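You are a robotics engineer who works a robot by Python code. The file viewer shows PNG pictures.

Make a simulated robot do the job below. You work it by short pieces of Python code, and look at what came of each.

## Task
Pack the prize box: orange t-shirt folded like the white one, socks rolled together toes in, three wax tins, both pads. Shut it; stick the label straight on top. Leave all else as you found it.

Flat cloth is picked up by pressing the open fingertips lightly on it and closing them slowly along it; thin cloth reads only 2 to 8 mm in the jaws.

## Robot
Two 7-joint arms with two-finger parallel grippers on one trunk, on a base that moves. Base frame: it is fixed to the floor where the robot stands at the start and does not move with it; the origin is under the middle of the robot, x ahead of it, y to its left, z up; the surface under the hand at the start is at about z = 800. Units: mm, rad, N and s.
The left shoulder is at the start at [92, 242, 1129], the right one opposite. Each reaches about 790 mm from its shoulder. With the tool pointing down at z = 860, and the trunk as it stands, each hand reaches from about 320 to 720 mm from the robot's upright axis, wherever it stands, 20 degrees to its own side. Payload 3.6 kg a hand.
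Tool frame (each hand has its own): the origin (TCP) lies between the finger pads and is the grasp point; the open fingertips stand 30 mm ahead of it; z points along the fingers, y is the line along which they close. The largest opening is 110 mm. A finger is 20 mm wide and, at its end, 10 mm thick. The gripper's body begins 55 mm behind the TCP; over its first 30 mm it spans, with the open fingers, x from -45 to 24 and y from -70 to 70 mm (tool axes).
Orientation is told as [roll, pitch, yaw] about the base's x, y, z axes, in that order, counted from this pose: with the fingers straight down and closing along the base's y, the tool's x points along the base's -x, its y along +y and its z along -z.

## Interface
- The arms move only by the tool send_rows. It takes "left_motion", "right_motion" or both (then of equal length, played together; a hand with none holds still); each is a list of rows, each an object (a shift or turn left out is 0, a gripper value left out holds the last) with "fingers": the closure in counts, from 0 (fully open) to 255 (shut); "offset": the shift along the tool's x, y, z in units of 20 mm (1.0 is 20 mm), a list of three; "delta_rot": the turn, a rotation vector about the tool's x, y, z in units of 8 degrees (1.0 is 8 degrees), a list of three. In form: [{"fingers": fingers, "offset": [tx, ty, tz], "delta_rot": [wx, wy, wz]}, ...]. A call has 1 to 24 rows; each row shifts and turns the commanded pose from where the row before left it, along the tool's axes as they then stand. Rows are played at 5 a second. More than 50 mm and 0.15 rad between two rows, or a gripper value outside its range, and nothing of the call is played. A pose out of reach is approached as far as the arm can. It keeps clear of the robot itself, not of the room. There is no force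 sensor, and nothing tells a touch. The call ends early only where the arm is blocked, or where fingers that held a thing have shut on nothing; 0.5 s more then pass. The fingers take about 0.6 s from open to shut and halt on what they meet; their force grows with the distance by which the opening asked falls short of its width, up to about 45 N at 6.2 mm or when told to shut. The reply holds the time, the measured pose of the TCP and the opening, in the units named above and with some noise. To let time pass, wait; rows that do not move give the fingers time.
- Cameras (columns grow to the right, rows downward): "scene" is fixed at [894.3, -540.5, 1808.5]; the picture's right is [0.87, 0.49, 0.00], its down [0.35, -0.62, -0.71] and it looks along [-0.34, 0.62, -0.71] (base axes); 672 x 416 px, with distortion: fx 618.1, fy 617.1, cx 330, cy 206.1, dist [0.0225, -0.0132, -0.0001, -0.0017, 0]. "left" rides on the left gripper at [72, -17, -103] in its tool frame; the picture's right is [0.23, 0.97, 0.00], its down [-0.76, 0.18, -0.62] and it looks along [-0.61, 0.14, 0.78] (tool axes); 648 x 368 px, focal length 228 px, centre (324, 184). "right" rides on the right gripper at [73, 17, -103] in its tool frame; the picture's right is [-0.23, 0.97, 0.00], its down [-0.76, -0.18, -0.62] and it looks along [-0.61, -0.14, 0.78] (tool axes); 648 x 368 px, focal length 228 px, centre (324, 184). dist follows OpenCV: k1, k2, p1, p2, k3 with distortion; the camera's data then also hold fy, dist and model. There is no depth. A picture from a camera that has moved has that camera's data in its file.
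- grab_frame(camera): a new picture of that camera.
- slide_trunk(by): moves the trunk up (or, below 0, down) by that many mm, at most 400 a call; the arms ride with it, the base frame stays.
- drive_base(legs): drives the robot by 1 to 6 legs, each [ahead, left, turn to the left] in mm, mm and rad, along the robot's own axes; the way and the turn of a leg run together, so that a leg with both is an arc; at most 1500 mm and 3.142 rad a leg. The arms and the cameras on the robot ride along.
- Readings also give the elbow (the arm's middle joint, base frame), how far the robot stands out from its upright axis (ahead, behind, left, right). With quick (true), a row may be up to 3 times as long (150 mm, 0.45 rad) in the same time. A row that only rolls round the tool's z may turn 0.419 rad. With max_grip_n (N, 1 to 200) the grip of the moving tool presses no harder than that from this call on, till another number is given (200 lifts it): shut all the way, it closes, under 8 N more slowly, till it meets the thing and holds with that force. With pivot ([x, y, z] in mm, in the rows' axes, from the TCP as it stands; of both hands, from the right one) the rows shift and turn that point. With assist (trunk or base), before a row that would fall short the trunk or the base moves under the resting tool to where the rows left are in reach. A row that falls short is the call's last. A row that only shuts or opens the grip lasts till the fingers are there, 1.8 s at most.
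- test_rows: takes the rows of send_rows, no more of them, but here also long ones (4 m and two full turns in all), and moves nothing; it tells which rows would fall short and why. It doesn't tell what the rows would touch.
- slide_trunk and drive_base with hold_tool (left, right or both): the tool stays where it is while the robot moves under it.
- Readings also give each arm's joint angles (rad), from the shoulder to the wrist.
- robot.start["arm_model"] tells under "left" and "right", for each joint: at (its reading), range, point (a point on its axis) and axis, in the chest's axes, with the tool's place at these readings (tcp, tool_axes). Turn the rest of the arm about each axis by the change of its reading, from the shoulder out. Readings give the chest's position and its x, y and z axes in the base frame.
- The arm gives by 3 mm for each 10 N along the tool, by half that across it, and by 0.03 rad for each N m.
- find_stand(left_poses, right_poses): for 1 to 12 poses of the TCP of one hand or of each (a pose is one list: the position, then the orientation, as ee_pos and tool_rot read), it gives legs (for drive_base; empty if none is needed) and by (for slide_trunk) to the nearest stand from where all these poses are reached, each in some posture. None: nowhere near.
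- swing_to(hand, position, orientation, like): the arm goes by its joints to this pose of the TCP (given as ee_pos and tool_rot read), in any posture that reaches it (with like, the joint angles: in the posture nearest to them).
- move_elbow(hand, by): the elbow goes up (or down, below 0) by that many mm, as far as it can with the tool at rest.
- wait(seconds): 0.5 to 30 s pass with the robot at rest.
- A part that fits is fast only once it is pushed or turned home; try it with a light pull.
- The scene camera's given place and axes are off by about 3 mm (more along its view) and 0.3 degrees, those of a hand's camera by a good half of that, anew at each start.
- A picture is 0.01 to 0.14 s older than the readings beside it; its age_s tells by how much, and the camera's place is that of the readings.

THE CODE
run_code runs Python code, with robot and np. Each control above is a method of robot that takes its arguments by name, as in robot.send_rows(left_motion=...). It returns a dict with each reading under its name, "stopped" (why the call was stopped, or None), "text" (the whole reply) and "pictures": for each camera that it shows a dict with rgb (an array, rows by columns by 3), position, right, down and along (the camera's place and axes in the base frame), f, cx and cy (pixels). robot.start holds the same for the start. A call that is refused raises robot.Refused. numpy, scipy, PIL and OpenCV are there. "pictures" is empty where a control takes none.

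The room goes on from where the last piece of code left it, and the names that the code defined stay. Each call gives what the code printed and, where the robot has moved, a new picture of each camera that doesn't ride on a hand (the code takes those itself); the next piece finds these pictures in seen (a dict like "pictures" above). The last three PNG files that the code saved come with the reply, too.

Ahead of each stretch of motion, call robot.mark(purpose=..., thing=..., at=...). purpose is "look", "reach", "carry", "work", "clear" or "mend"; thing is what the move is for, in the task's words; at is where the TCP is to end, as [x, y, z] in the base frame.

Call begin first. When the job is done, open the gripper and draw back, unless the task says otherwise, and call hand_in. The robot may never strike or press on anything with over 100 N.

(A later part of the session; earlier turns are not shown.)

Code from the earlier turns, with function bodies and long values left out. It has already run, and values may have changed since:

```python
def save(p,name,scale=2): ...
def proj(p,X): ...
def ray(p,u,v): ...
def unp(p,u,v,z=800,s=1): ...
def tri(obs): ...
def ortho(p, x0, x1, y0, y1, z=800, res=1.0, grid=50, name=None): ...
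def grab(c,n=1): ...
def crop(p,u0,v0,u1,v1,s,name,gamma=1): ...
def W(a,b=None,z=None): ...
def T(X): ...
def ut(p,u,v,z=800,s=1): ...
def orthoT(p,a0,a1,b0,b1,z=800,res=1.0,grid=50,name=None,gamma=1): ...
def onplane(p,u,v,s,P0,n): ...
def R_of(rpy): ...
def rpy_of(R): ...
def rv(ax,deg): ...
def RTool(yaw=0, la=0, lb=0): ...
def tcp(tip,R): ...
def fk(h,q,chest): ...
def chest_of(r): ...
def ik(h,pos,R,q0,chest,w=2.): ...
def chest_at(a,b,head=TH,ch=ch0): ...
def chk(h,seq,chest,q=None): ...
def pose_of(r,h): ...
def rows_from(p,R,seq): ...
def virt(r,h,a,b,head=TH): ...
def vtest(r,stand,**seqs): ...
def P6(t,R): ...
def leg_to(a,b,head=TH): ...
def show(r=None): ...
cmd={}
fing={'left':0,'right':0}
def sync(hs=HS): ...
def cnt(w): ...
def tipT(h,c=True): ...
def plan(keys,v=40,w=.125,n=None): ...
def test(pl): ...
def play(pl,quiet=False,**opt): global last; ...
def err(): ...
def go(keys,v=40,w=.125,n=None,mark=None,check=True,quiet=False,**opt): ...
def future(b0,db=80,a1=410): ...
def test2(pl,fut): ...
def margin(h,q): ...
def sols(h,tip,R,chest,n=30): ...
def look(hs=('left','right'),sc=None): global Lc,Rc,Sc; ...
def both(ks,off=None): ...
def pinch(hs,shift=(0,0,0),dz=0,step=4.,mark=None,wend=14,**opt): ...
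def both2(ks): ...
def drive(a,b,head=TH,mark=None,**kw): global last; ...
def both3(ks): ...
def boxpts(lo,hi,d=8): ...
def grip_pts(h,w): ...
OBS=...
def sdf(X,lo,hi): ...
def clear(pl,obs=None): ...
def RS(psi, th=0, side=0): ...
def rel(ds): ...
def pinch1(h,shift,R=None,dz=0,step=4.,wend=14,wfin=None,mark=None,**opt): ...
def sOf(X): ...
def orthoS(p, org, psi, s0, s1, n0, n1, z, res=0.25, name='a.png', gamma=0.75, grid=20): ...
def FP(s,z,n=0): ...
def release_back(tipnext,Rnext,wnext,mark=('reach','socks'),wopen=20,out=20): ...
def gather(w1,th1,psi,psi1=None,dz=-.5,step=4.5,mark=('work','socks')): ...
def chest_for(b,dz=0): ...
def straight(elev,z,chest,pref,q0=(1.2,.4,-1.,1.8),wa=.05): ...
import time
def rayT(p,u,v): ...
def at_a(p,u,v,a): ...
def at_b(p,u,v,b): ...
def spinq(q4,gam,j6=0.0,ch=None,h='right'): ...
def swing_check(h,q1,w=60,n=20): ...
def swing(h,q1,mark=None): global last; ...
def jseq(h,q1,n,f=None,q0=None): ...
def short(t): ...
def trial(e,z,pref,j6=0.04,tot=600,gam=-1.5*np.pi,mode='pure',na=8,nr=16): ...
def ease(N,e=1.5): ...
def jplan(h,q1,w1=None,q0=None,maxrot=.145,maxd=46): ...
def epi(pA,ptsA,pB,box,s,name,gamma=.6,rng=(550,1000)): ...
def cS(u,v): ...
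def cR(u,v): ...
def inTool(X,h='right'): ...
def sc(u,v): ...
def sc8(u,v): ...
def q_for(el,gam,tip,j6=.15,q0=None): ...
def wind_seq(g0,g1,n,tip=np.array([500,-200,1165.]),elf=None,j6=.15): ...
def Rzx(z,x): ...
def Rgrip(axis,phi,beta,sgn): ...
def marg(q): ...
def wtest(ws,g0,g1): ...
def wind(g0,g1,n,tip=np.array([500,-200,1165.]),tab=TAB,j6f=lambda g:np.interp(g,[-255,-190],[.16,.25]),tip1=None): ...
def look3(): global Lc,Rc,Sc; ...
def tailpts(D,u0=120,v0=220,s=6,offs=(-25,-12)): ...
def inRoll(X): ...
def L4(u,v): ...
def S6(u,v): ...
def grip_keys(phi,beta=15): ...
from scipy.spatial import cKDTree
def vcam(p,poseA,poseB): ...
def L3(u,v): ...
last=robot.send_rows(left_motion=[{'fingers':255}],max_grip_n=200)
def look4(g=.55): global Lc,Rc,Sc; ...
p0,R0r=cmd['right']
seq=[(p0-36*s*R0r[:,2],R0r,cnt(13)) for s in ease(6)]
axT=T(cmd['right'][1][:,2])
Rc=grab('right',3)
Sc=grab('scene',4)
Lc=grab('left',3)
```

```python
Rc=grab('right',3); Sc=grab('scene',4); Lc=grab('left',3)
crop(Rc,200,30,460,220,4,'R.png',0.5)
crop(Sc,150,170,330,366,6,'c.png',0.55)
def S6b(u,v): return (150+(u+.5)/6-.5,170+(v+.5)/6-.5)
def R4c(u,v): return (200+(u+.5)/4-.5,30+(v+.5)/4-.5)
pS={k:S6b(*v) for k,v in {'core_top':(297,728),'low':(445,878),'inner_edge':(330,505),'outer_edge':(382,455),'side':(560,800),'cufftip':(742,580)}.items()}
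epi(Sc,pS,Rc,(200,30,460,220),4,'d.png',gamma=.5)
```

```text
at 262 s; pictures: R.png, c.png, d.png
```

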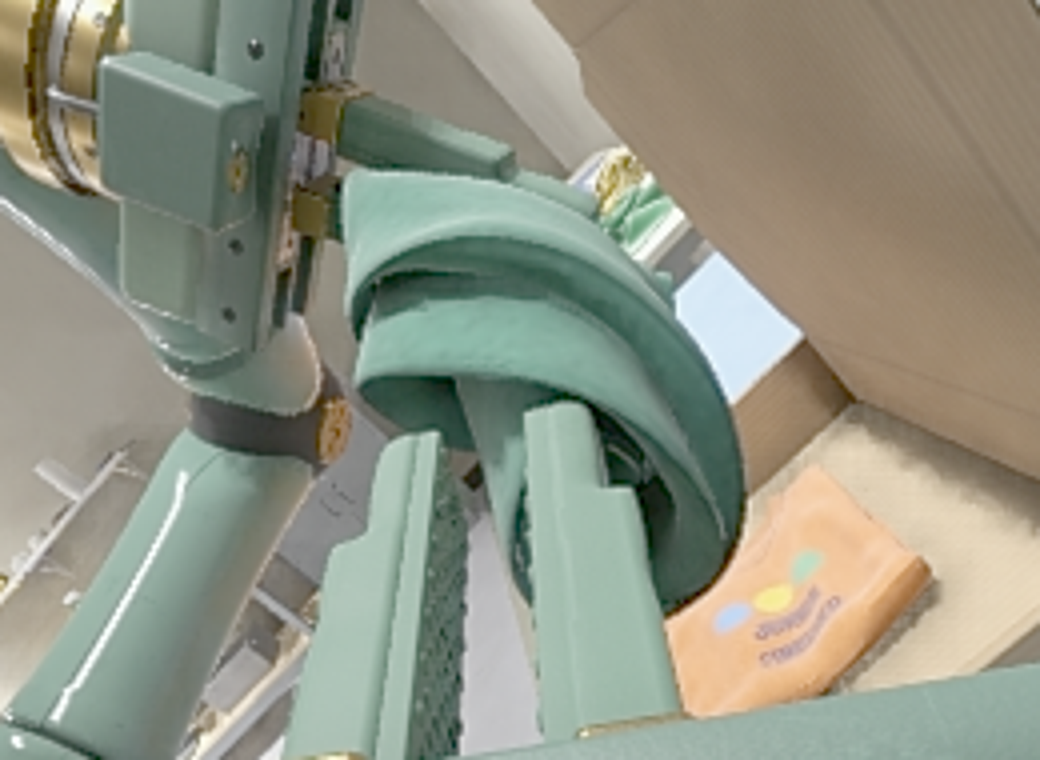

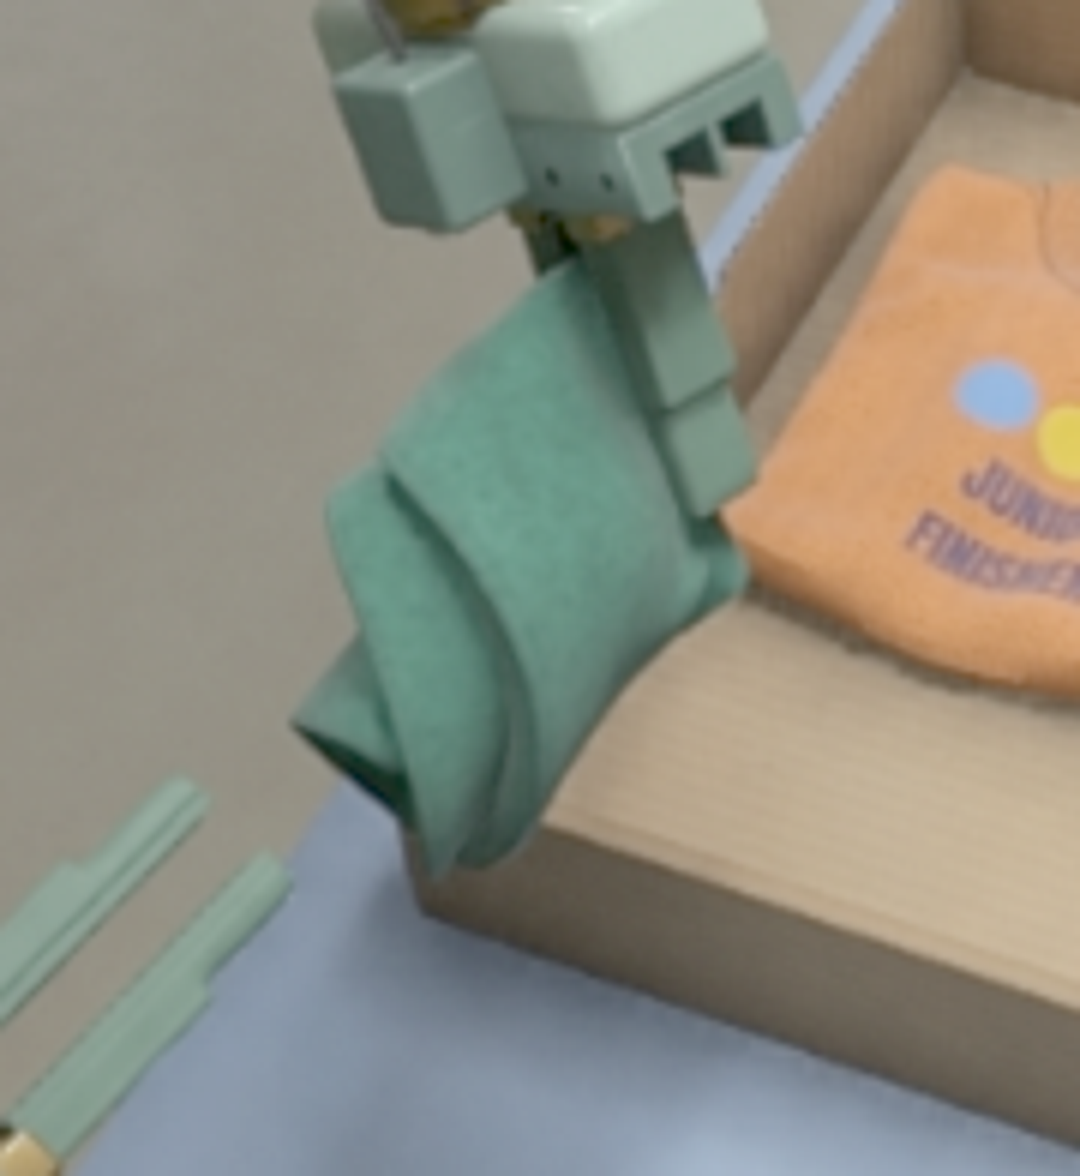

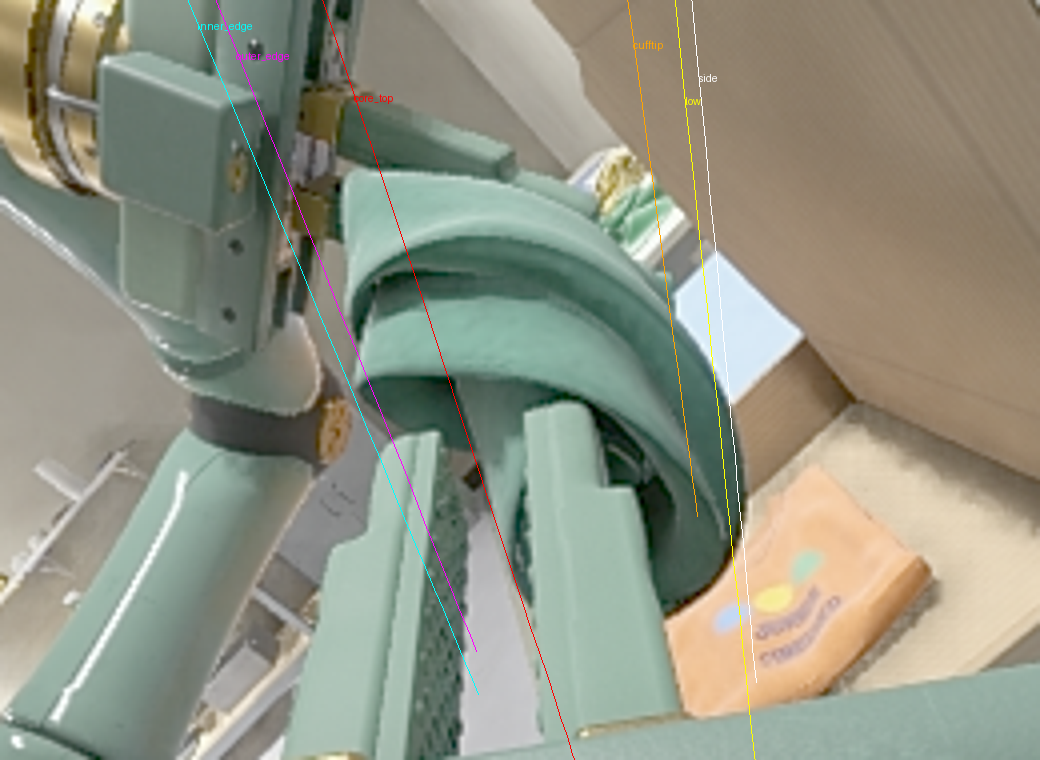

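```python
tl=tipT('left'); RP={}
for k,(a_,b_) in {'core_top':((293,722),(515,560)),'low':((440,875),(725,555)),'inner_edge':((330,505),(360,385)),'outer_edge':((382,455),(355,325)),'side':((545,830),(742,480)),'cufftip':((742,580),(665,280)),'clamp_top':((580,258),(348,178))}.items():
    X,r=tri([(Sc,*S6b(*a_),1),(Rc,*R4c(*b_),1)]); RP[k]=inTool(X,'left'); print(k,'rel tip',(T(X)-tl).round(),'tool',RP[k].round(),r.round(1))
# free floor in the box from the scene
for nm,(u,v,z) in {'shirt near-front':(268,260,815),'shirt near-back':(355,289,815),'wall in front':(222,298,873),'wall in back':(356,343,873)}.items(): print(nm,ut(Sc,u,v,z).round())
```

```text
core_top rel tip [-59. -87. -15.] tool [-100.  -34.   44.] [1.1 1.6]
low rel tip [-24. -92. -48.] tool [-88. -18.  88.] [0.1 0.2]
inner_edge rel tip [-58. -60.  32.] tool [-80. -18.  -4.] [0.9 1.3]
outer_edge rel tip [-50. -49.  41.] tool [-68. -10. -12.] [0.8 1.1]
side rel tip [ -9. -72. -48.] tool [-63. -11.  88.] [0.8 1.1]
cufftip rel tip [ 15. -11. -15.] tool [-2.  9. 52.] [0. 0.]
clamp_top rel tip [-27.   3.  64.] tool [-15.   6. -38.] [0.4 0.5]
shirt near-front [388.  75. 815.]
shirt near-back [583.  74. 815.]
wall in front [375. -81. 873.]
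wall in back [640. -78. 873.]
at 262 s; pictures: none, as the robot has not moved
```

```python
ch=chest_of(last)
OBS['shirt']=([388,74,800],[583,298,840]); OBS['floor']=([368,-73,790],[655,343,803])
Ra=Rgrip([0,1,0],-28,10,1); Rb=Rgrip([0,1,0],-45,4,1)
keysL=[((560,10,1040),Rgrip([.1,1,0],-28,12,1)),((605,44,915),Ra),((612,45,858),Ra),((588,44,818),Rb)]
pl=plan({'left':keysL},v=[26,24,14,8]); print(len(pl['left']),short(test(pl))); clear(pl)
print(ut(Sc,171,408,822).round(),'black tin from scene')
qR=np.array(last['right_joint angles'])
for yaw in (-90,90,-60,0):
    for q0 in (np.r_[1.5,.7,-1.5,2.1,1.2,-1.7,1.05+np.radians(-yaw-15)*s_] for s_ in (1,)):
        q0[6]=np.clip(q0[6],-2.9,2.9)
        R_=RTool(yaw,0,0); q,e=ik('right',tcp(np.array([390,-286,900.]),R_),R_,q0,ch,w=1.)
        print(yaw,q.round(2).tolist(),round(e,1),'cam side',T(R_[:,0]).round(1).tolist())
```

```text
26 OK
 clear left {'fing-shirt': (16, 22), 'fing-floor': (7, 25), 'fing-table': (10, 25), 'body-lid': (14, 18), 'body-shirt': (-1, 24), 'body-floor': (24, 25)}
[ 385. -284.  822.] black tin from scene
-90 [2.68, -0.31, -2.35, 1.96, 2.79, -0.66, 2.99] 0.0 cam side [-0.0, 1.0, 0.0]
90 [1.95, 0.09, -1.76, 1.96, 2.15, -1.6, 0.74] 0.0 cam side [-0.0, -1.0, 0.0]
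-60 [2.39, -0.08, -2.12, 1.96, 2.32, -1.01, 2.99] 0.0 cam side [-0.5, 0.9, 0.0]
0 [1.96, 0.09, -1.77, 1.96, 2.15, -1.59, 2.31] 0.0 cam side [-1.0, 0.0, 0.0]
at 262 s; pictures: scene
```

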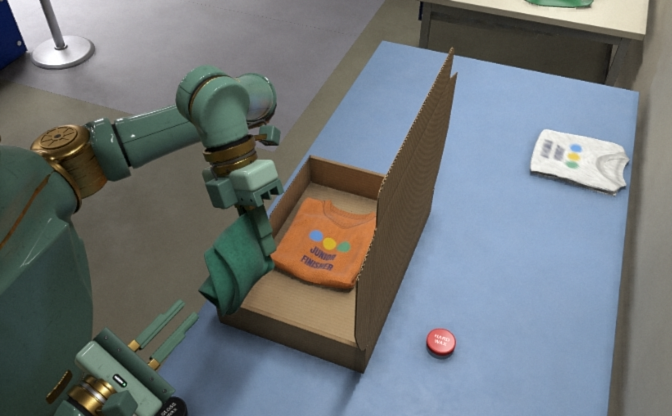

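```python
robot.mark(purpose='carry',thing='socks (roll)',at=[round(float(x),1) for x in pl['left'][-1][0]])
pl=plan({'left':keysL},v=[30,28,15,9]); print(len(pl['left']))
play(pl)
Rc=grab('right',3); Sc=grab('scene',4); Lc=grab('left',3)
crop(Rc,340,100,560,280,5,'R.png',0.7)
crop(Lc,0,0,648,368,2,'L.png',.7)
crop(Sc,210,220,390,390,6,'c.png',0.65)
```

```text
23
rows 23
stopped: None t 267.3
left tipT [587.8  44.7 818.4] zT [0.704, -0.069, -0.707] yT [0.71, 0.0, 0.71] w 6.8 q [0.5, 1.22, -0.63, 2.02, 0.86, -0.95, -0.47] elb [ 188.1  207.8 1021.2]
right tipT [ 481.  -277.7 1156.3] zT [0.243, 0.964, 0.103] yT [0.84, -0.15, -0.53] w 12.6 q [1.74, 0.82, -1.52, 2.26, 2.55, 0.16, 2.63] elb [ 359.9 -771.7 1126. ]
base [  36.2 -316.8] -0.43 chest [ 108.5 -321.  1134.8] [-248.0, 515.0]
 err left [-0.2  0.7  0.4] [0.0, 0.002, 0.001]
 err right [ 0.7 -0.6 -0.4] [-0.001, 0.005, 0.004]
at 268 s; pictures: scene, R.png, L.png, c.png
```

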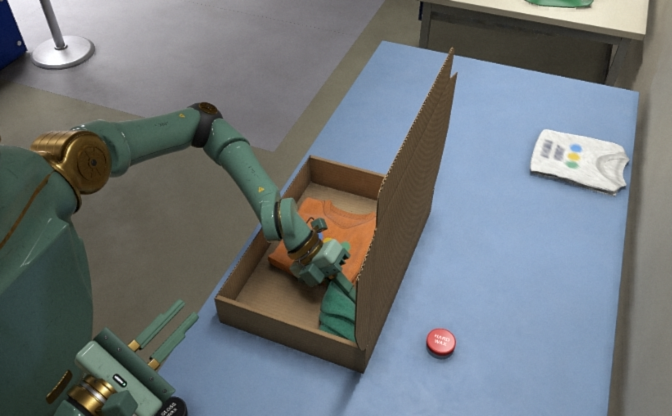

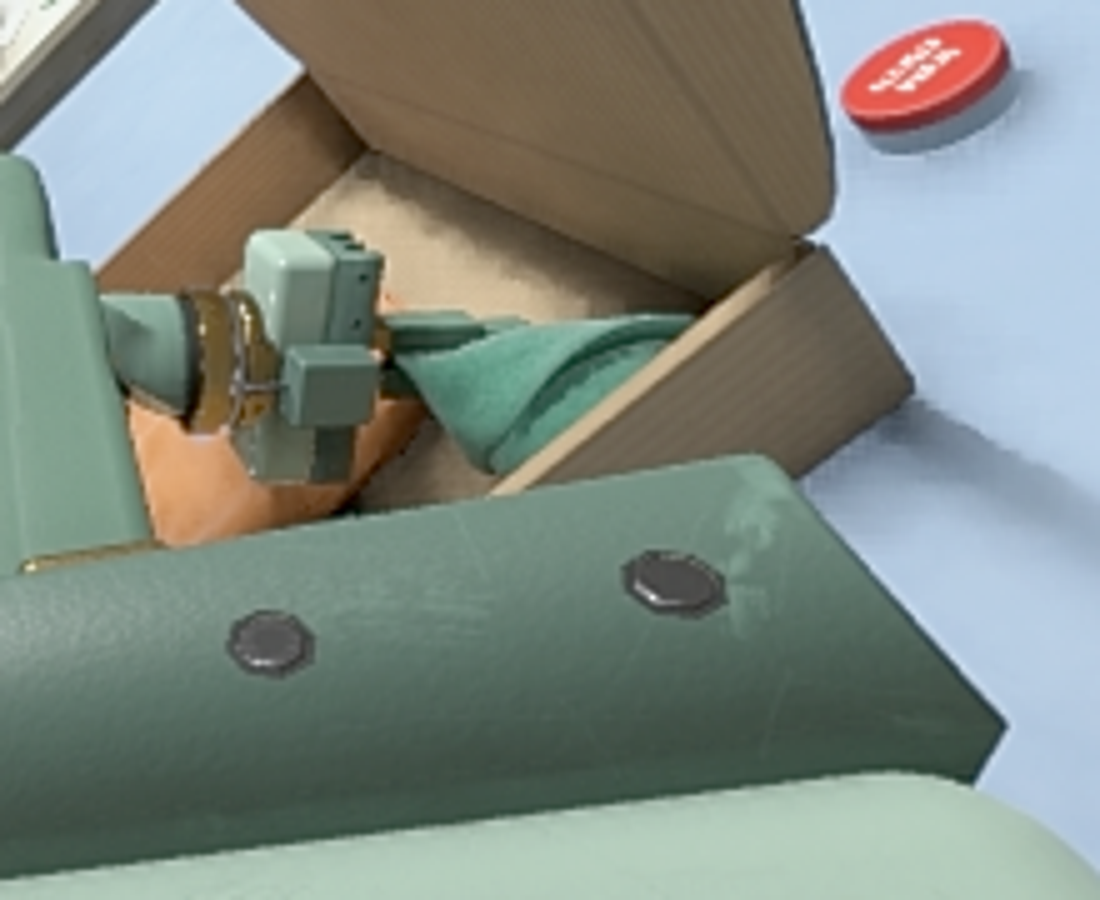

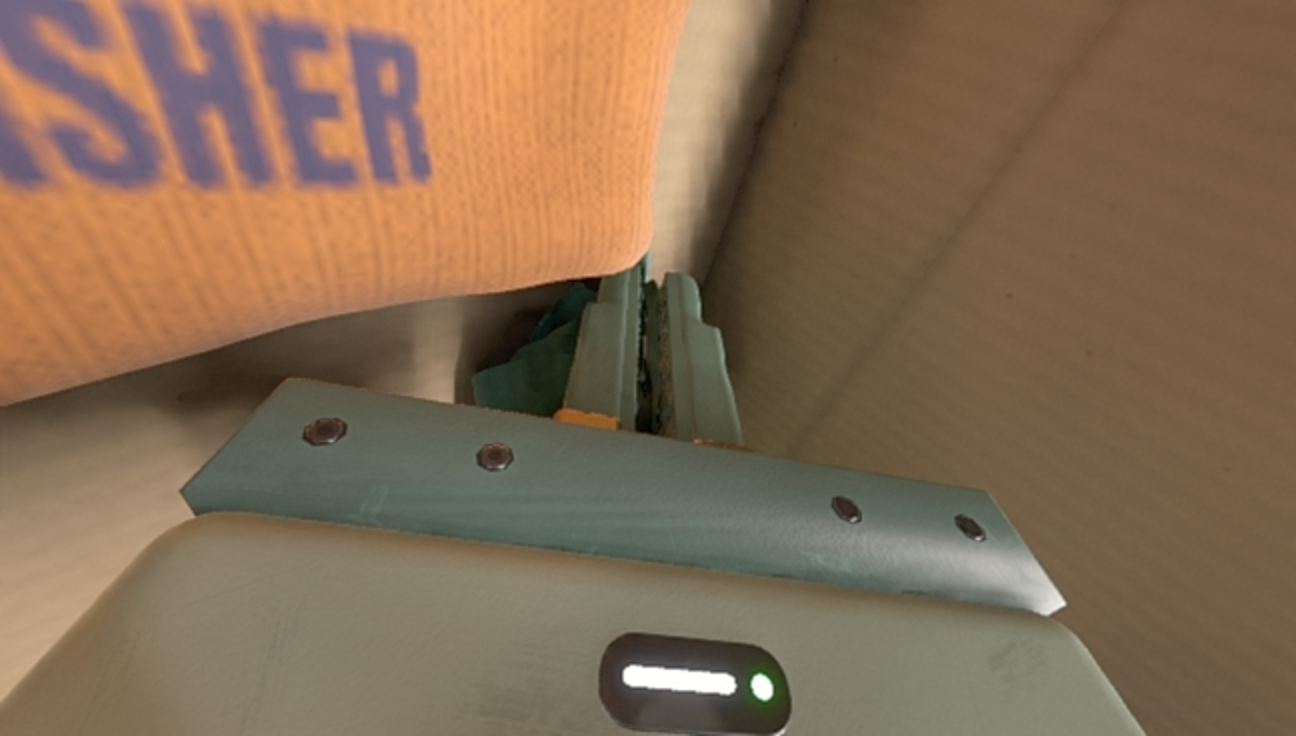

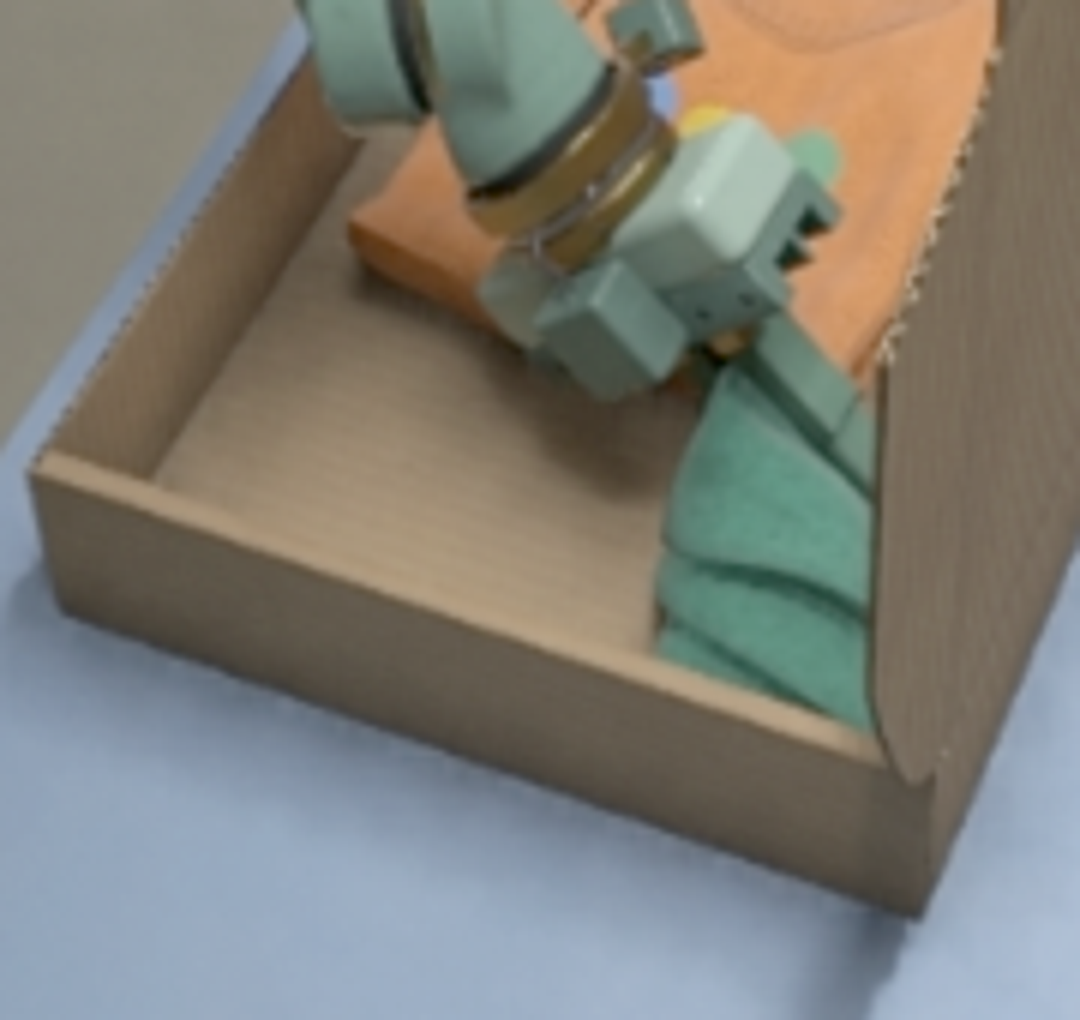

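```python
t0=tipT('left'); Rn=cmd['left'][1]; xg,yg,zg=[T(Rn[:,i]) for i in range(3)]
keys=[(t0+7*yg,None,24),(t0+9*yg+11*xg-4*zg,None,26),(t0+12*yg+14*xg-45*zg+[0,0,12],None,28),((505,60,975),Rgrip([0,1,0],-25,8,1),60)]
pl=plan({'left':keys},v=[5,7,16,30]); print(len(pl['left']),short(test(pl))); clear(pl)
robot.mark(purpose='clear',thing='socks (roll)',at=[round(float(x),1) for x in pl['left'][-1][0]])
play(pl)
Rc=grab('right',3); Sc=grab('scene',4); Lc=grab('left',3)
crop(Rc,340,100,560,280,5,'R.png',0.7)
crop(Lc,200,20,480,220,4,'L.png',.6)
crop(Sc,260,240,390,380,8,'c.png',0.65)
```

```text
13 OK
 clear left {'fing-shirt': (3, 5), 'fing-floor': (4, 1), 'fing-table': (7, 1), 'body-shirt': (-4, 3)}
rows 13
stopped: None t 270.8
left tipT [504.2  60.1 975.7] zT [0.416, -0.14, -0.898] yT [0.91, -0.0, 0.42] w 59.8 q [0.72, 1.53, -0.35, 2.16, 1.96, -1.54, -0.52] elb [ 164.   232.  1125.8]
right tipT [ 480.8 -277.7 1156.4] zT [0.243, 0.964, 0.103] yT [0.84, -0.15, -0.53] w 12.6 q [1.74, 0.82, -1.52, 2.26, 2.55, 0.16, 2.63] elb [ 359.9 -771.7 1126. ]
base [  36.2 -316.8] -0.43 chest [ 108.4 -321.  1134.8] [-248.0, 515.0]
 err left [-0.8  0.1  0.7] [-0.0, 0.002, -0.002]
 err right [ 0.5 -0.6 -0.3] [-0.001, 0.005, 0.004]
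at 271 s; pictures: scene, R.png, L.png, c.png
```

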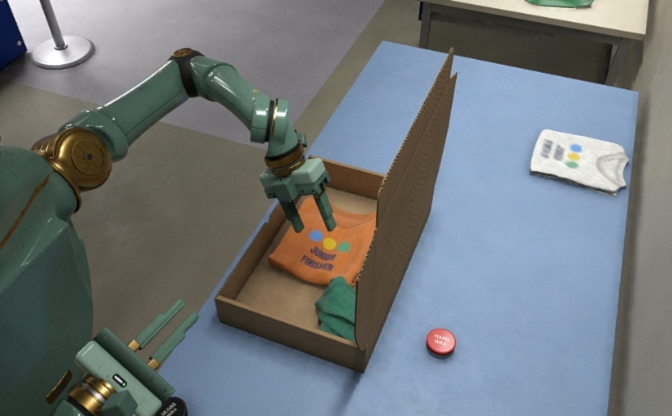

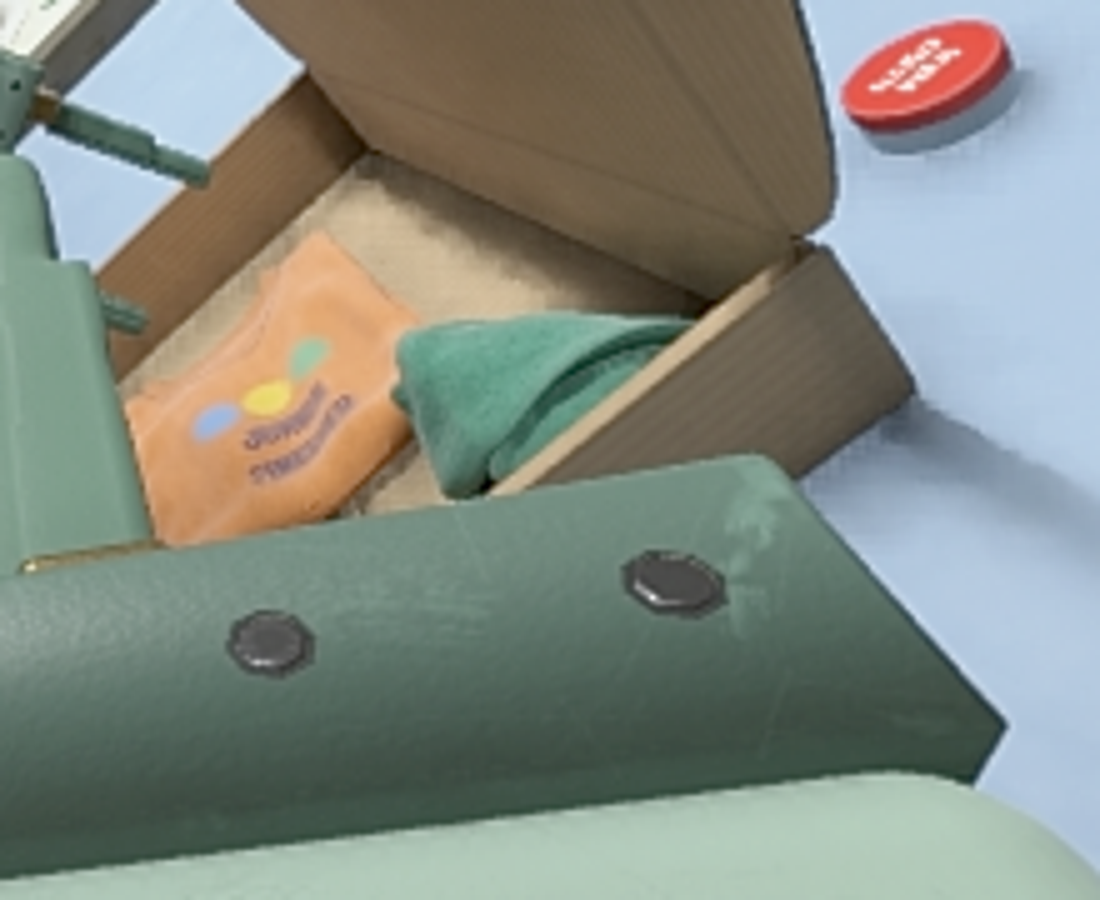

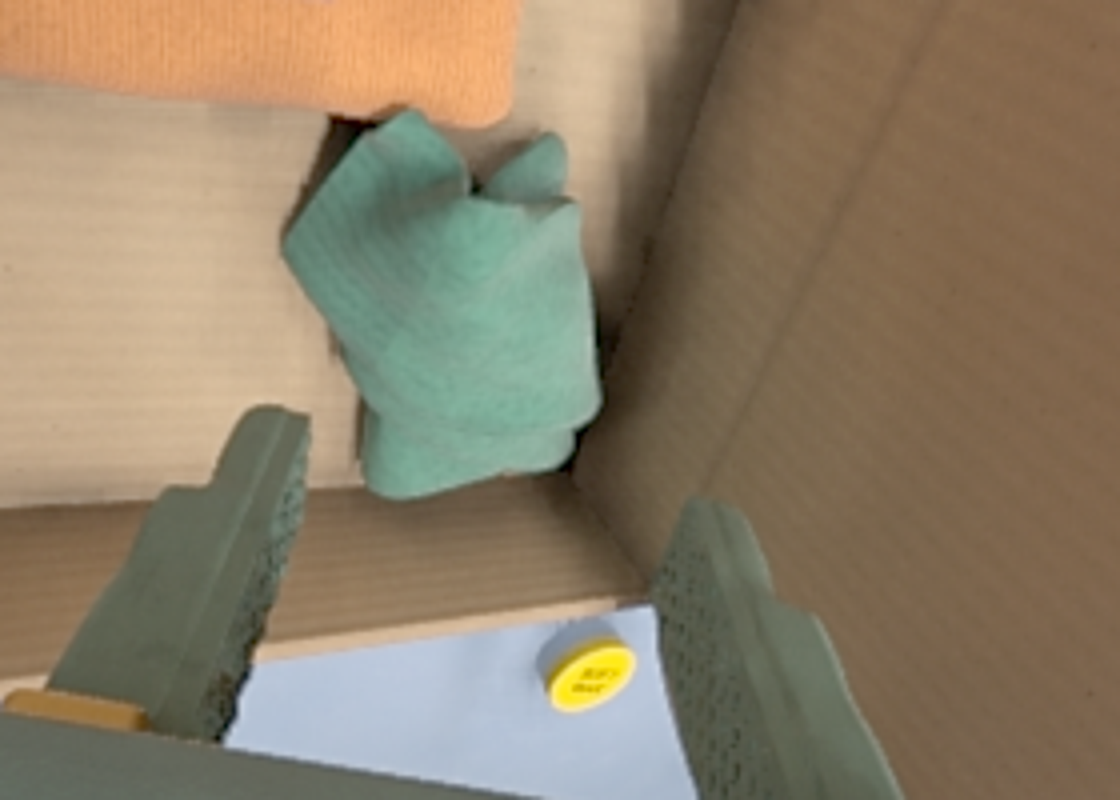

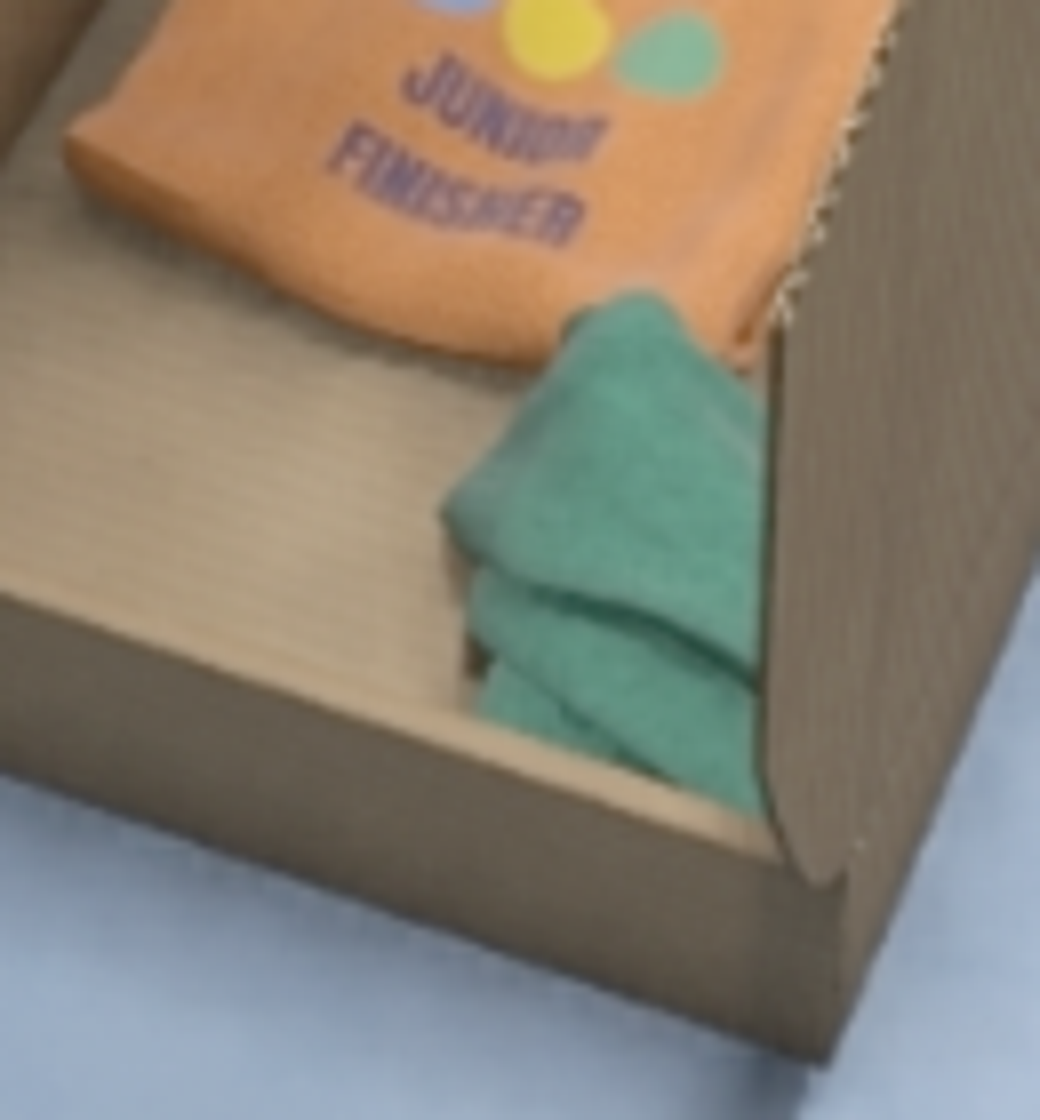

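```python
def Lx(u,v): return (200+(u+.5)/4-.5,20+(v+.5)/4-.5)
def Sx(u,v): return (260+(u+.5)/8-.5,240+(v+.5)/8-.5)
def Rx(u,v): return (340+(u+.5)/5-.5,100+(v+.5)/5-.5)
for k,o in {'cuff wr corner':[(Lc,*Lx(283,245),1),(Sc,*Sx(442,515),1)],'cuff top':[(Lc,*Lx(412,113),1),(Sc,*Sx(640,290),1)],'inner':[(Lc,*Lx(368,420),1),(Sc,*Sx(470,610),1)],'end':[(Lc,*Lx(385,492),1),(Sc,*Sx(485,715),1)]}.items():
    X,r=tri(o); print(k,T(X).round(),r.round(1))
orthoT(Lc,480,680,-110,110,z=825,res=.25,grid=20,name='c.png',gamma=.7)
Lsock=Lc; Ssock=Sc; Rsock=Rc
print('yellow',ut(Lc,*Lx(592,676),822).round(),'red scene',ut(Sc,440.5,340.5,822).round(),'red right',ut(Rc,*Rx(922,70),825).round())
```

```text
cuff wr corner [516.  20. 798.] [1.  0.6]
cuff top [542.  75. 834.] [5.9 3. ]
inner [541. -23. 828.] [2.  1.4]
end [554. -52. 831.] [4.  3.2]
yellow [ 691. -199.  822.] red scene [773.  18. 822.] red right [779.  20. 825.]
at 271 s; pictures: c.png
```

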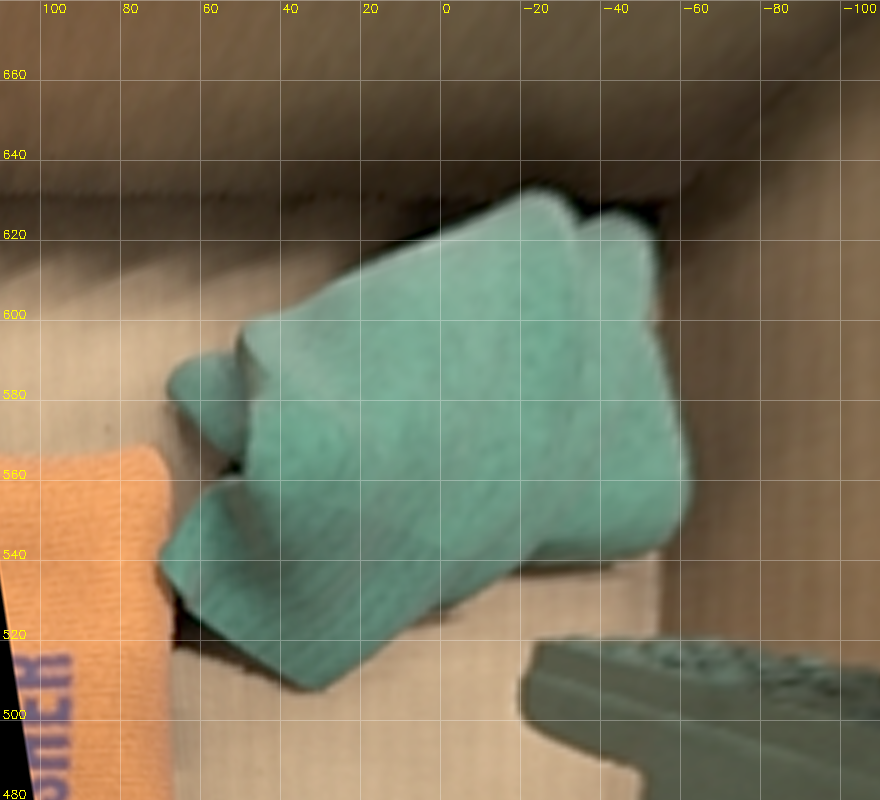

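```python
print(last['stands out'], last['text'][:900])
def P7(tip,R): return [float(x) for x in np.r_[tcp(np.array(tip,float),R),rpy_of(R)]]
items={'yellow':((700,-208,806),RTool(0,-15,-10)),'red':((779,20,806),RTool(90,0,-45)),'blue':((884,-341,806),RTool(0,-35,0)),'pink':((835,-495,806),RTool(0,-30,0)),'box':((430,0,810),RTool(90,0,-10))}
for k,v in items.items():
    o=robot.find_stand(right_poses=[P7(*v)]); print(k,o['text'][:200])
o=robot.find_stand(right_poses=[P7(*v) for v in items.values()]); print('all',o['text'][:300])
```

```text
[500.0, 280.0, 620.0, 510.0] time: 270.8
left_ee_pos: [480.4, 122.9, 1002.6]
left_tool_rot: [0.438, -0.127, -1.511]
left_width: 59.8
left_joint angles: [0.724, 1.532, -0.354, 2.164, 1.96, -1.541, -0.525]
left_elbow: [134.9, 250.0, 1125.8]
right_ee_pos: [506.9, -247.5, 1153.3]
right_tool_rot: [-1.763, 1.004, 2.852]
right_width: 12.6
right_joint angles: [1.74, 0.819, -1.525, 2.264, 2.553, 0.159, 2.63]
right_elbow: [450.0, -722.9, 1126.0]
left joints allow a turn about the tool's z of: [2.618, -3.491]
trunk travel left (down, up): [-248.0, 515.0]
robot x, y, heading: [74.0, -310.2, 0.113]
stands out: [500.0, 280.0, 620.0, 510.0]
chest position: [146.2, -305.6, 1134.8]
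chest axes: [[0.9734, 0.1145, -0.1984], [-0.1169, 0.9931, -0.0001], [0.197, 0.0233, 0.9801]]
yellow legs: [[150.0, 75.0, 0.0]]
by: 0.0
red legs: [[150.0, 150.0, 0.0], [0.0, 0.0, 0.524]]
by: 0.0
blue legs: [[150.0, 75.0, 0.0], [0.0, 0.0, 0.262]]
by: 0.0
pink legs: [[150.0, 75.0, 0.0]]
by: 0.0
box legs: [[75.0, 150.0, 0.0]]
by: 0.0
all legs: [[150.0, 150.0, 0.0], [0.0, 0.0, 0.524]]
by: 0.0
at 271 s; pictures: scene
```

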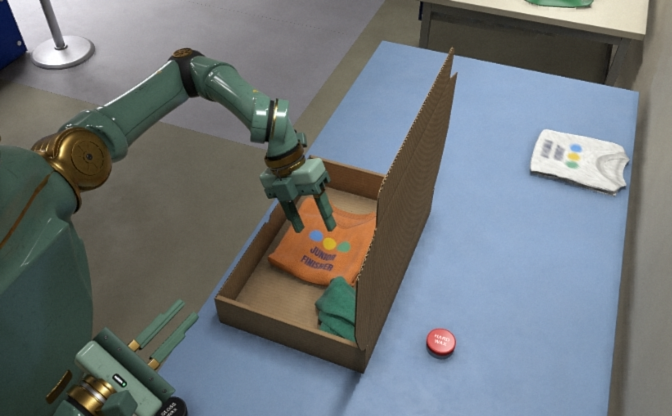

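```python
ch=chest_of(last)
OBS['socks']=([512,-62,800],[635,70,855])
Rk=RTool(-90,0,0)
plL=plan({'left':[((440,-90,985),RTool(-90,-10,4),70),((386,-270,890),Rk,80)]},v=34,w=.12)
print(len(plL['left']),short(test(plL))); clear(plL)
qR=np.array(last['right_joint angles'])
Rr=RTool(35,-32,-15)
q1,e=ik('right',tcp(np.array([610,-420,960.]),Rr),Rr,np.r_[1.3,.8,-1.3,1.9,1.6,-1.2,1.6],ch,w=1.); print(q1.round(2),e)
sr=jplan('right',q1,80); print(len(sr),short(test({'right':sr}))); swing_check('right',q1)
```

```text
14 OK
 clear left {}
[ 1.6  0.7 -1.4  2.   1.5 -1.6  1.2] 0.002806616216635425
26 OK
0.0 tip [ 480. -278. 1157.] z [0.24, 0.96, 0.1] wr [ 426. -490. 1134.] elb [ 360. -772. 1125.]
0.2 tip [ 451. -266. 1121.] z [0.05, 1.0, -0.07] wr [ 440. -485. 1136.] elb [ 366. -765. 1121.]
0.4 tip [ 450. -274. 1063.] z [-0.02, 0.94, -0.34] wr [ 454. -480. 1137.] elb [ 372. -757. 1116.]
0.6 tip [ 483. -303. 1004.] z [0.07, 0.79, -0.61] wr [ 467. -476. 1139.] elb [ 377. -750. 1111.]
0.8 tip [ 542. -353.  965.] z [0.28, 0.54, -0.79] wr [ 480. -472. 1140.] elb [ 382. -742. 1106.]
1.0 tip [ 610. -420.  960.] z [0.53, 0.22, -0.82] wr [ 493. -468. 1140.] elb [ 387. -735. 1100.]
 clear right {}
at 271 s; pictures: scene
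```

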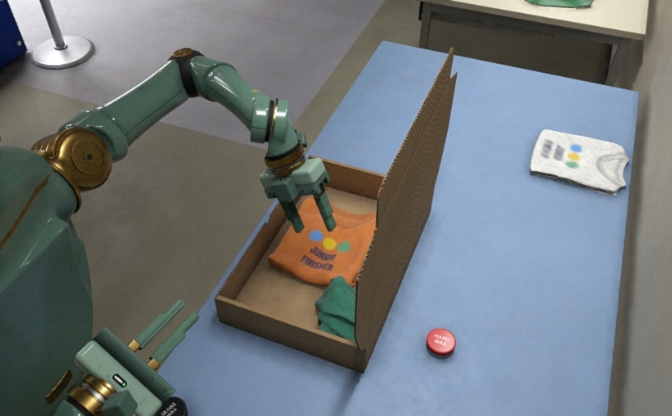

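```python
print('x now',T(cmd['right'][1][:,0]).round(2))
for yaw in (-150,-170,170,130,100,70):
    Rr=RTool(yaw,-32,-15)
    pl=plan({'right':[((610,-420,960),Rr)]},v=34,w=.13)
    out=[]
    for q0 in (np.r_[1.5,.8,-1.3,1.9,1.6,-1.4,0],np.r_[1.5,.8,-1.3,1.9,-1.6,1.4,2.]):
        q1,e=ik('right',tcp(np.array([610,-420,960.]),Rr),Rr,q0,ch,w=1.); out.append((q1[4:].round(2).tolist(),round(e)))
    print(yaw,len(pl['right']),short(test(pl)),T(Rr[:,0]).round(1).tolist(),out)
```

```text
x now [ 0.5 -0.2  0.8]
-150 13 ('8', 'joint 3, 5 at its end (1 is at the shoulder)', '7.0', '0.035') [0.7, 0.4, 0.6] [([1.51, -1.56, -1.8], 0), ([-2.31, 1.22, 0.7], 0)]
-170 13 ('8', 'joint 3, 5 at its end (1 is at the shoulder)', '9.0', '0.052') [0.8, 0.0, 0.5] [([1.51, -1.57, -1.45], 0), ([-2.34, 1.27, 1.01], 0)]
170 13 ('8', 'joint 3, 5, 7 at its end (1 is at the shoulder)', '13.0', '0.087') [0.8, -0.3, 0.5] [([1.51, -1.58, -1.1], 0), ([-2.37, 1.32, 1.32], 0)]
130 16 ('9', 'joint 5, 7 at its end (1 is at the shoulder)', '13.0', '0.105') [0.5, -0.8, 0.1] [([1.51, -1.59, -0.41], 0), ([-2.44, 1.41, 1.94], 0)]
100 19 ('10', 'joint 5, 7 at its end (1 is at the shoulder)', '11.0', '0.105') [0.1, -1.0, -0.2] [([1.51, -1.6, 0.12], 0), ([-2.5, 1.49, 2.4], 0)]
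70 22 ('12', 'joint 5, 7 at its end (1 is at the shoulder)', '7.0', '0.087') [-0.3, -0.9, -0.4] [([1.51, -1.61, 0.64], 0), ([-2.58, 1.6, 2.83], 0)]
at 271 s; pictures: scene
```

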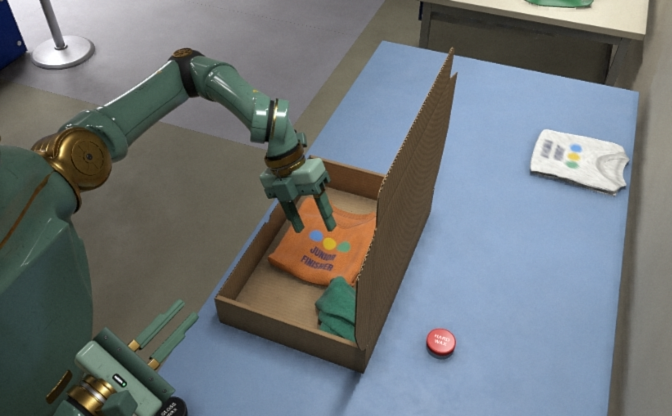

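```python
def pad(seq,n0=0,n1=0,h=None):
    first=(cmd[h][0],cmd[h][1],fing[h]) if h else seq[0]
    return [first]*n0+list(seq)+[seq[-1]]*n1
def mindist(pl):
    m=(1e9,0)
    for i,((p1,R1,f1),(p2,R2,f2)) in enumerate(zip(pl['left'],pl['right'])):
        A=p1+np.vstack(grip_pts('left',110*(1-f1/255)))[::3]@R1.T; B=p2+np.vstack(grip_pts('right',110*(1-f2/255)))[::3]@R2.T
        d=cKDTree(A).query(B)[0].min()
        if d<m[0]: m=(round(d),i)
    return m
Rr=RTool(35,-32,-15)
q1,e=ik('right',tcp(np.array([610,-420,960.]),Rr),Rr,np.r_[1.3,.8,-1.3,1.9,1.6,-1.2,1.6],ch,w=1.)
sr=jplan('right',q1,80,maxrot=.2); N=len(sr); print(N)
pl={'right':pad(sr,0,3),'left':pad(plL['left'],N+3-len(plL['left']),0,'left')}
print(len(pl['left']),mindist(pl)); tt=test(pl); print(tt)
if 'every row' in tt and mindist(pl)[0]>60:
    robot.mark(purpose='reach',thing='wax tin (black)',at=[round(float(x),1) for x in pl['left'][-1][0]])
    play(pl,quick=True)
    look(['left','right'])
```

```text
20
23 (106, 22)
every row is in reach
rows 23
stopped: None t 275.8
left tipT [ 385.9 -269.9  889.1] zT [0.002, 0.005, -1.0] yT [1.0, 0.0, 0.0] w 78.5 q [1.46, 0.38, -1.36, 2.22, 2.22, -2.29, 1.05] elb [ 415.2   10.3 1045.9]
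right tipT [ 610.9 -420.8  959.8] zT [0.527, 0.221, -0.821] yT [-0.49, 0.87, -0.08] w 78.5 q [1.88, 0.68, -1.68, 1.97, 1.51, -1.35, 1.26] elb [ 385.3 -736.5 1159. ]
base [  36.2 -316.8] -0.43 chest [ 108.2 -321.  1135.9] [-248.0, 515.0]
 err left [-0.1  0.1 -0.9] [0.005, -0.002, 0.003]
 err right [ 0.9 -0.8 -0.2] [0.003, 0.004, -0.002]
at 276 s; pictures: scene, L.png, R.png
```

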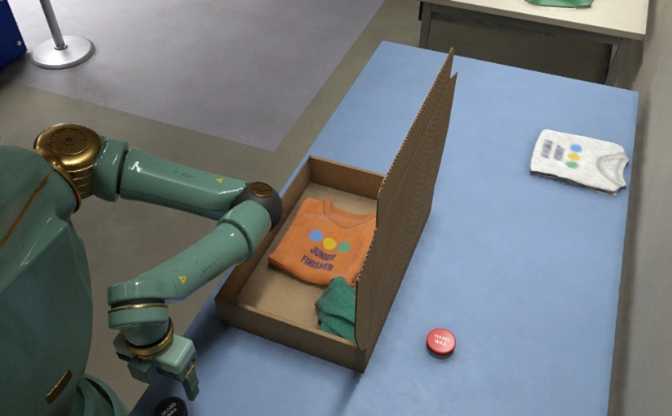

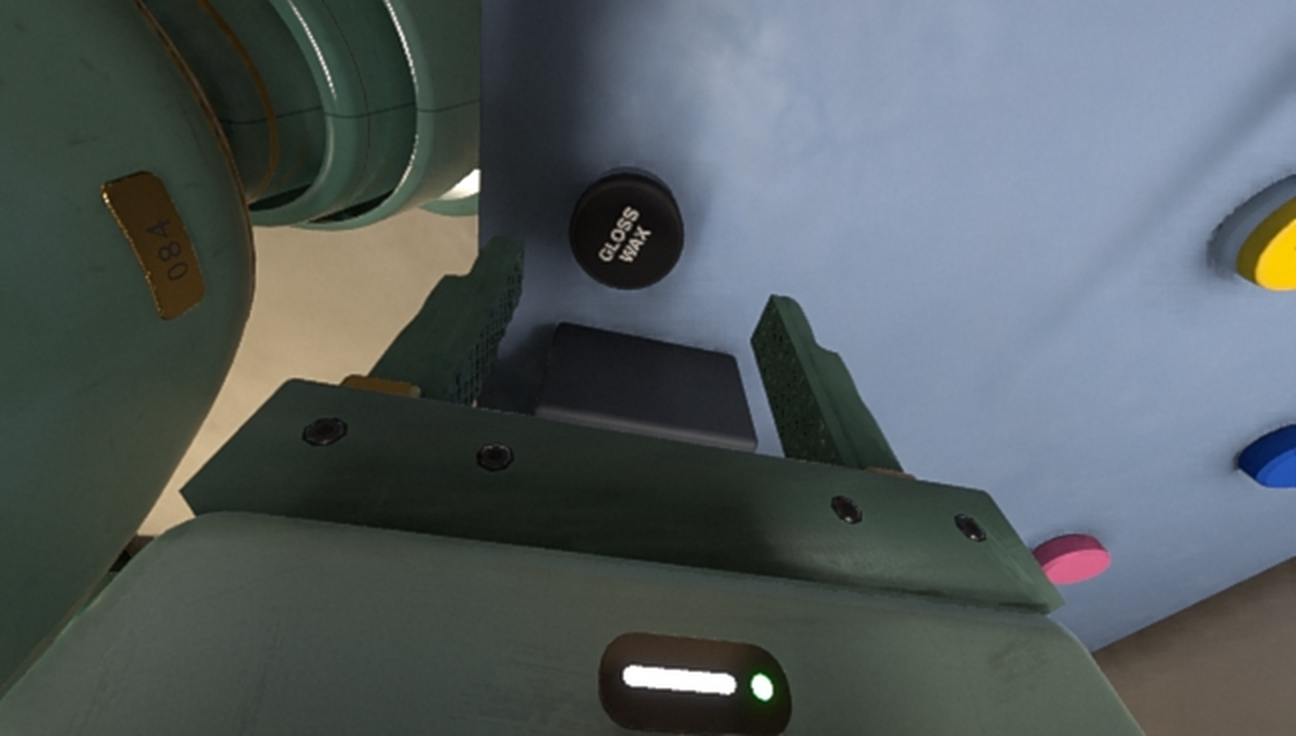

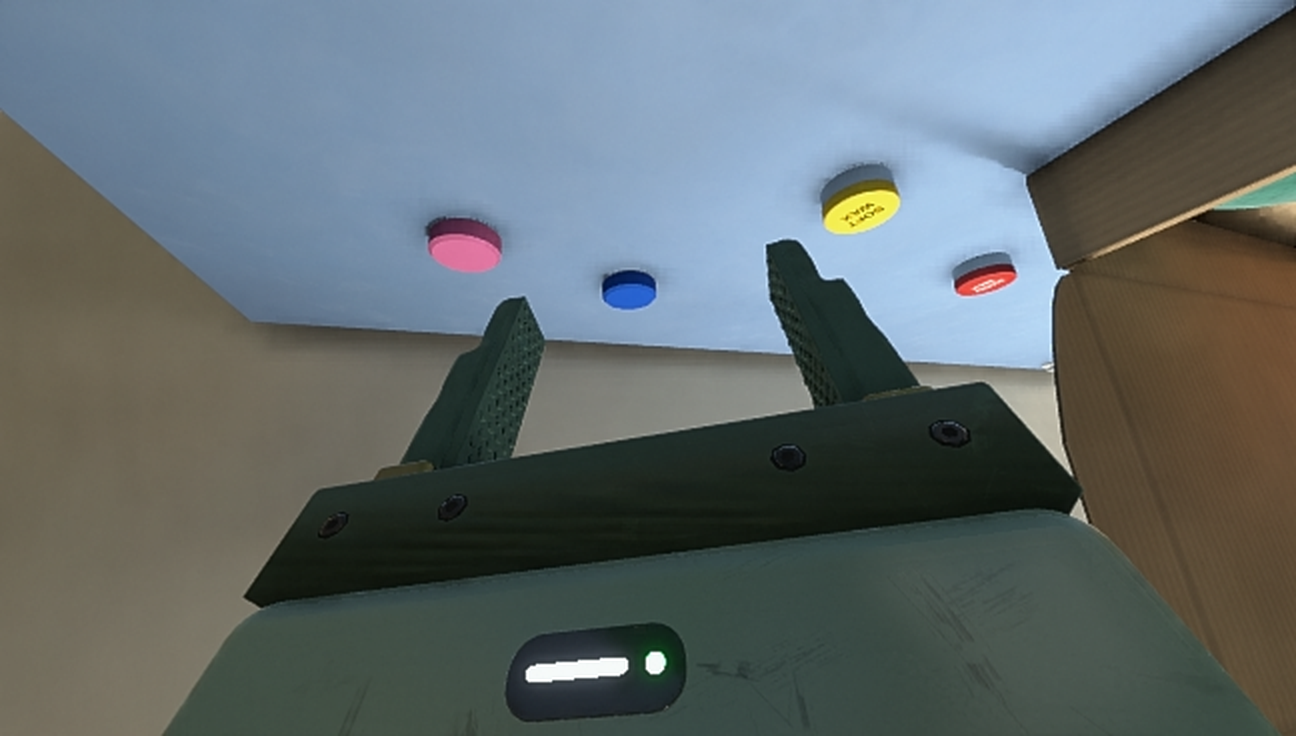

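```python
Lk=Lc; Rk_=Rc
def circ(p,ptsuv,z,s=2):
    X=np.array([ut(p,u,v,z,s)[:2] for u,v in ptsuv]); A=np.c_[2*X,np.ones(len(X))]; c=np.linalg.lstsq(A,(X**2).sum(1),rcond=None)[0]
    return c[:2].round(1),round(2*np.sqrt(c[2]+c[:2]@c[:2]),1)
orthoT(Lc,330,450,-350,-220,z=820,res=.2,grid=10,name='c.png',gamma=.5)
orthoT(Rc,640,940,-560,80,z=822,res=.6,grid=20,name='d.png',gamma=.8)
for k,(u,v) in {'chest':(253,270),'chest2':(215,120),'waist':(275,130),'hip1':(340,110),'hip2':(418,105),'knee':(478,100),'base':(470,185)}.items():
    print(k,[at_b(Lc,u/2,v/2,b).round().tolist() for b in (-290,-317)])
```

```text
chest [[263.0, -290.0, 890.0], [232.0, -317.0, 851.0]]
chest2 [[171.0, -290.0, 769.0], [113.0, -317.0, 694.0]]
waist [[195.0, -290.0, 763.0], [144.0, -317.0, 687.0]]
hip1 [[197.0, -290.0, 703.0], [146.0, -317.0, 609.0]]
hip2 [[221.0, -290.0, 646.0], [178.0, -317.0, 535.0]]
knee [[245.0, -290.0, 583.0], [209.0, -317.0, 453.0]]
base [[296.0, -290.0, 777.0], [275.0, -317.0, 704.0]]
at 276 s; pictures: c.png, d.png
```

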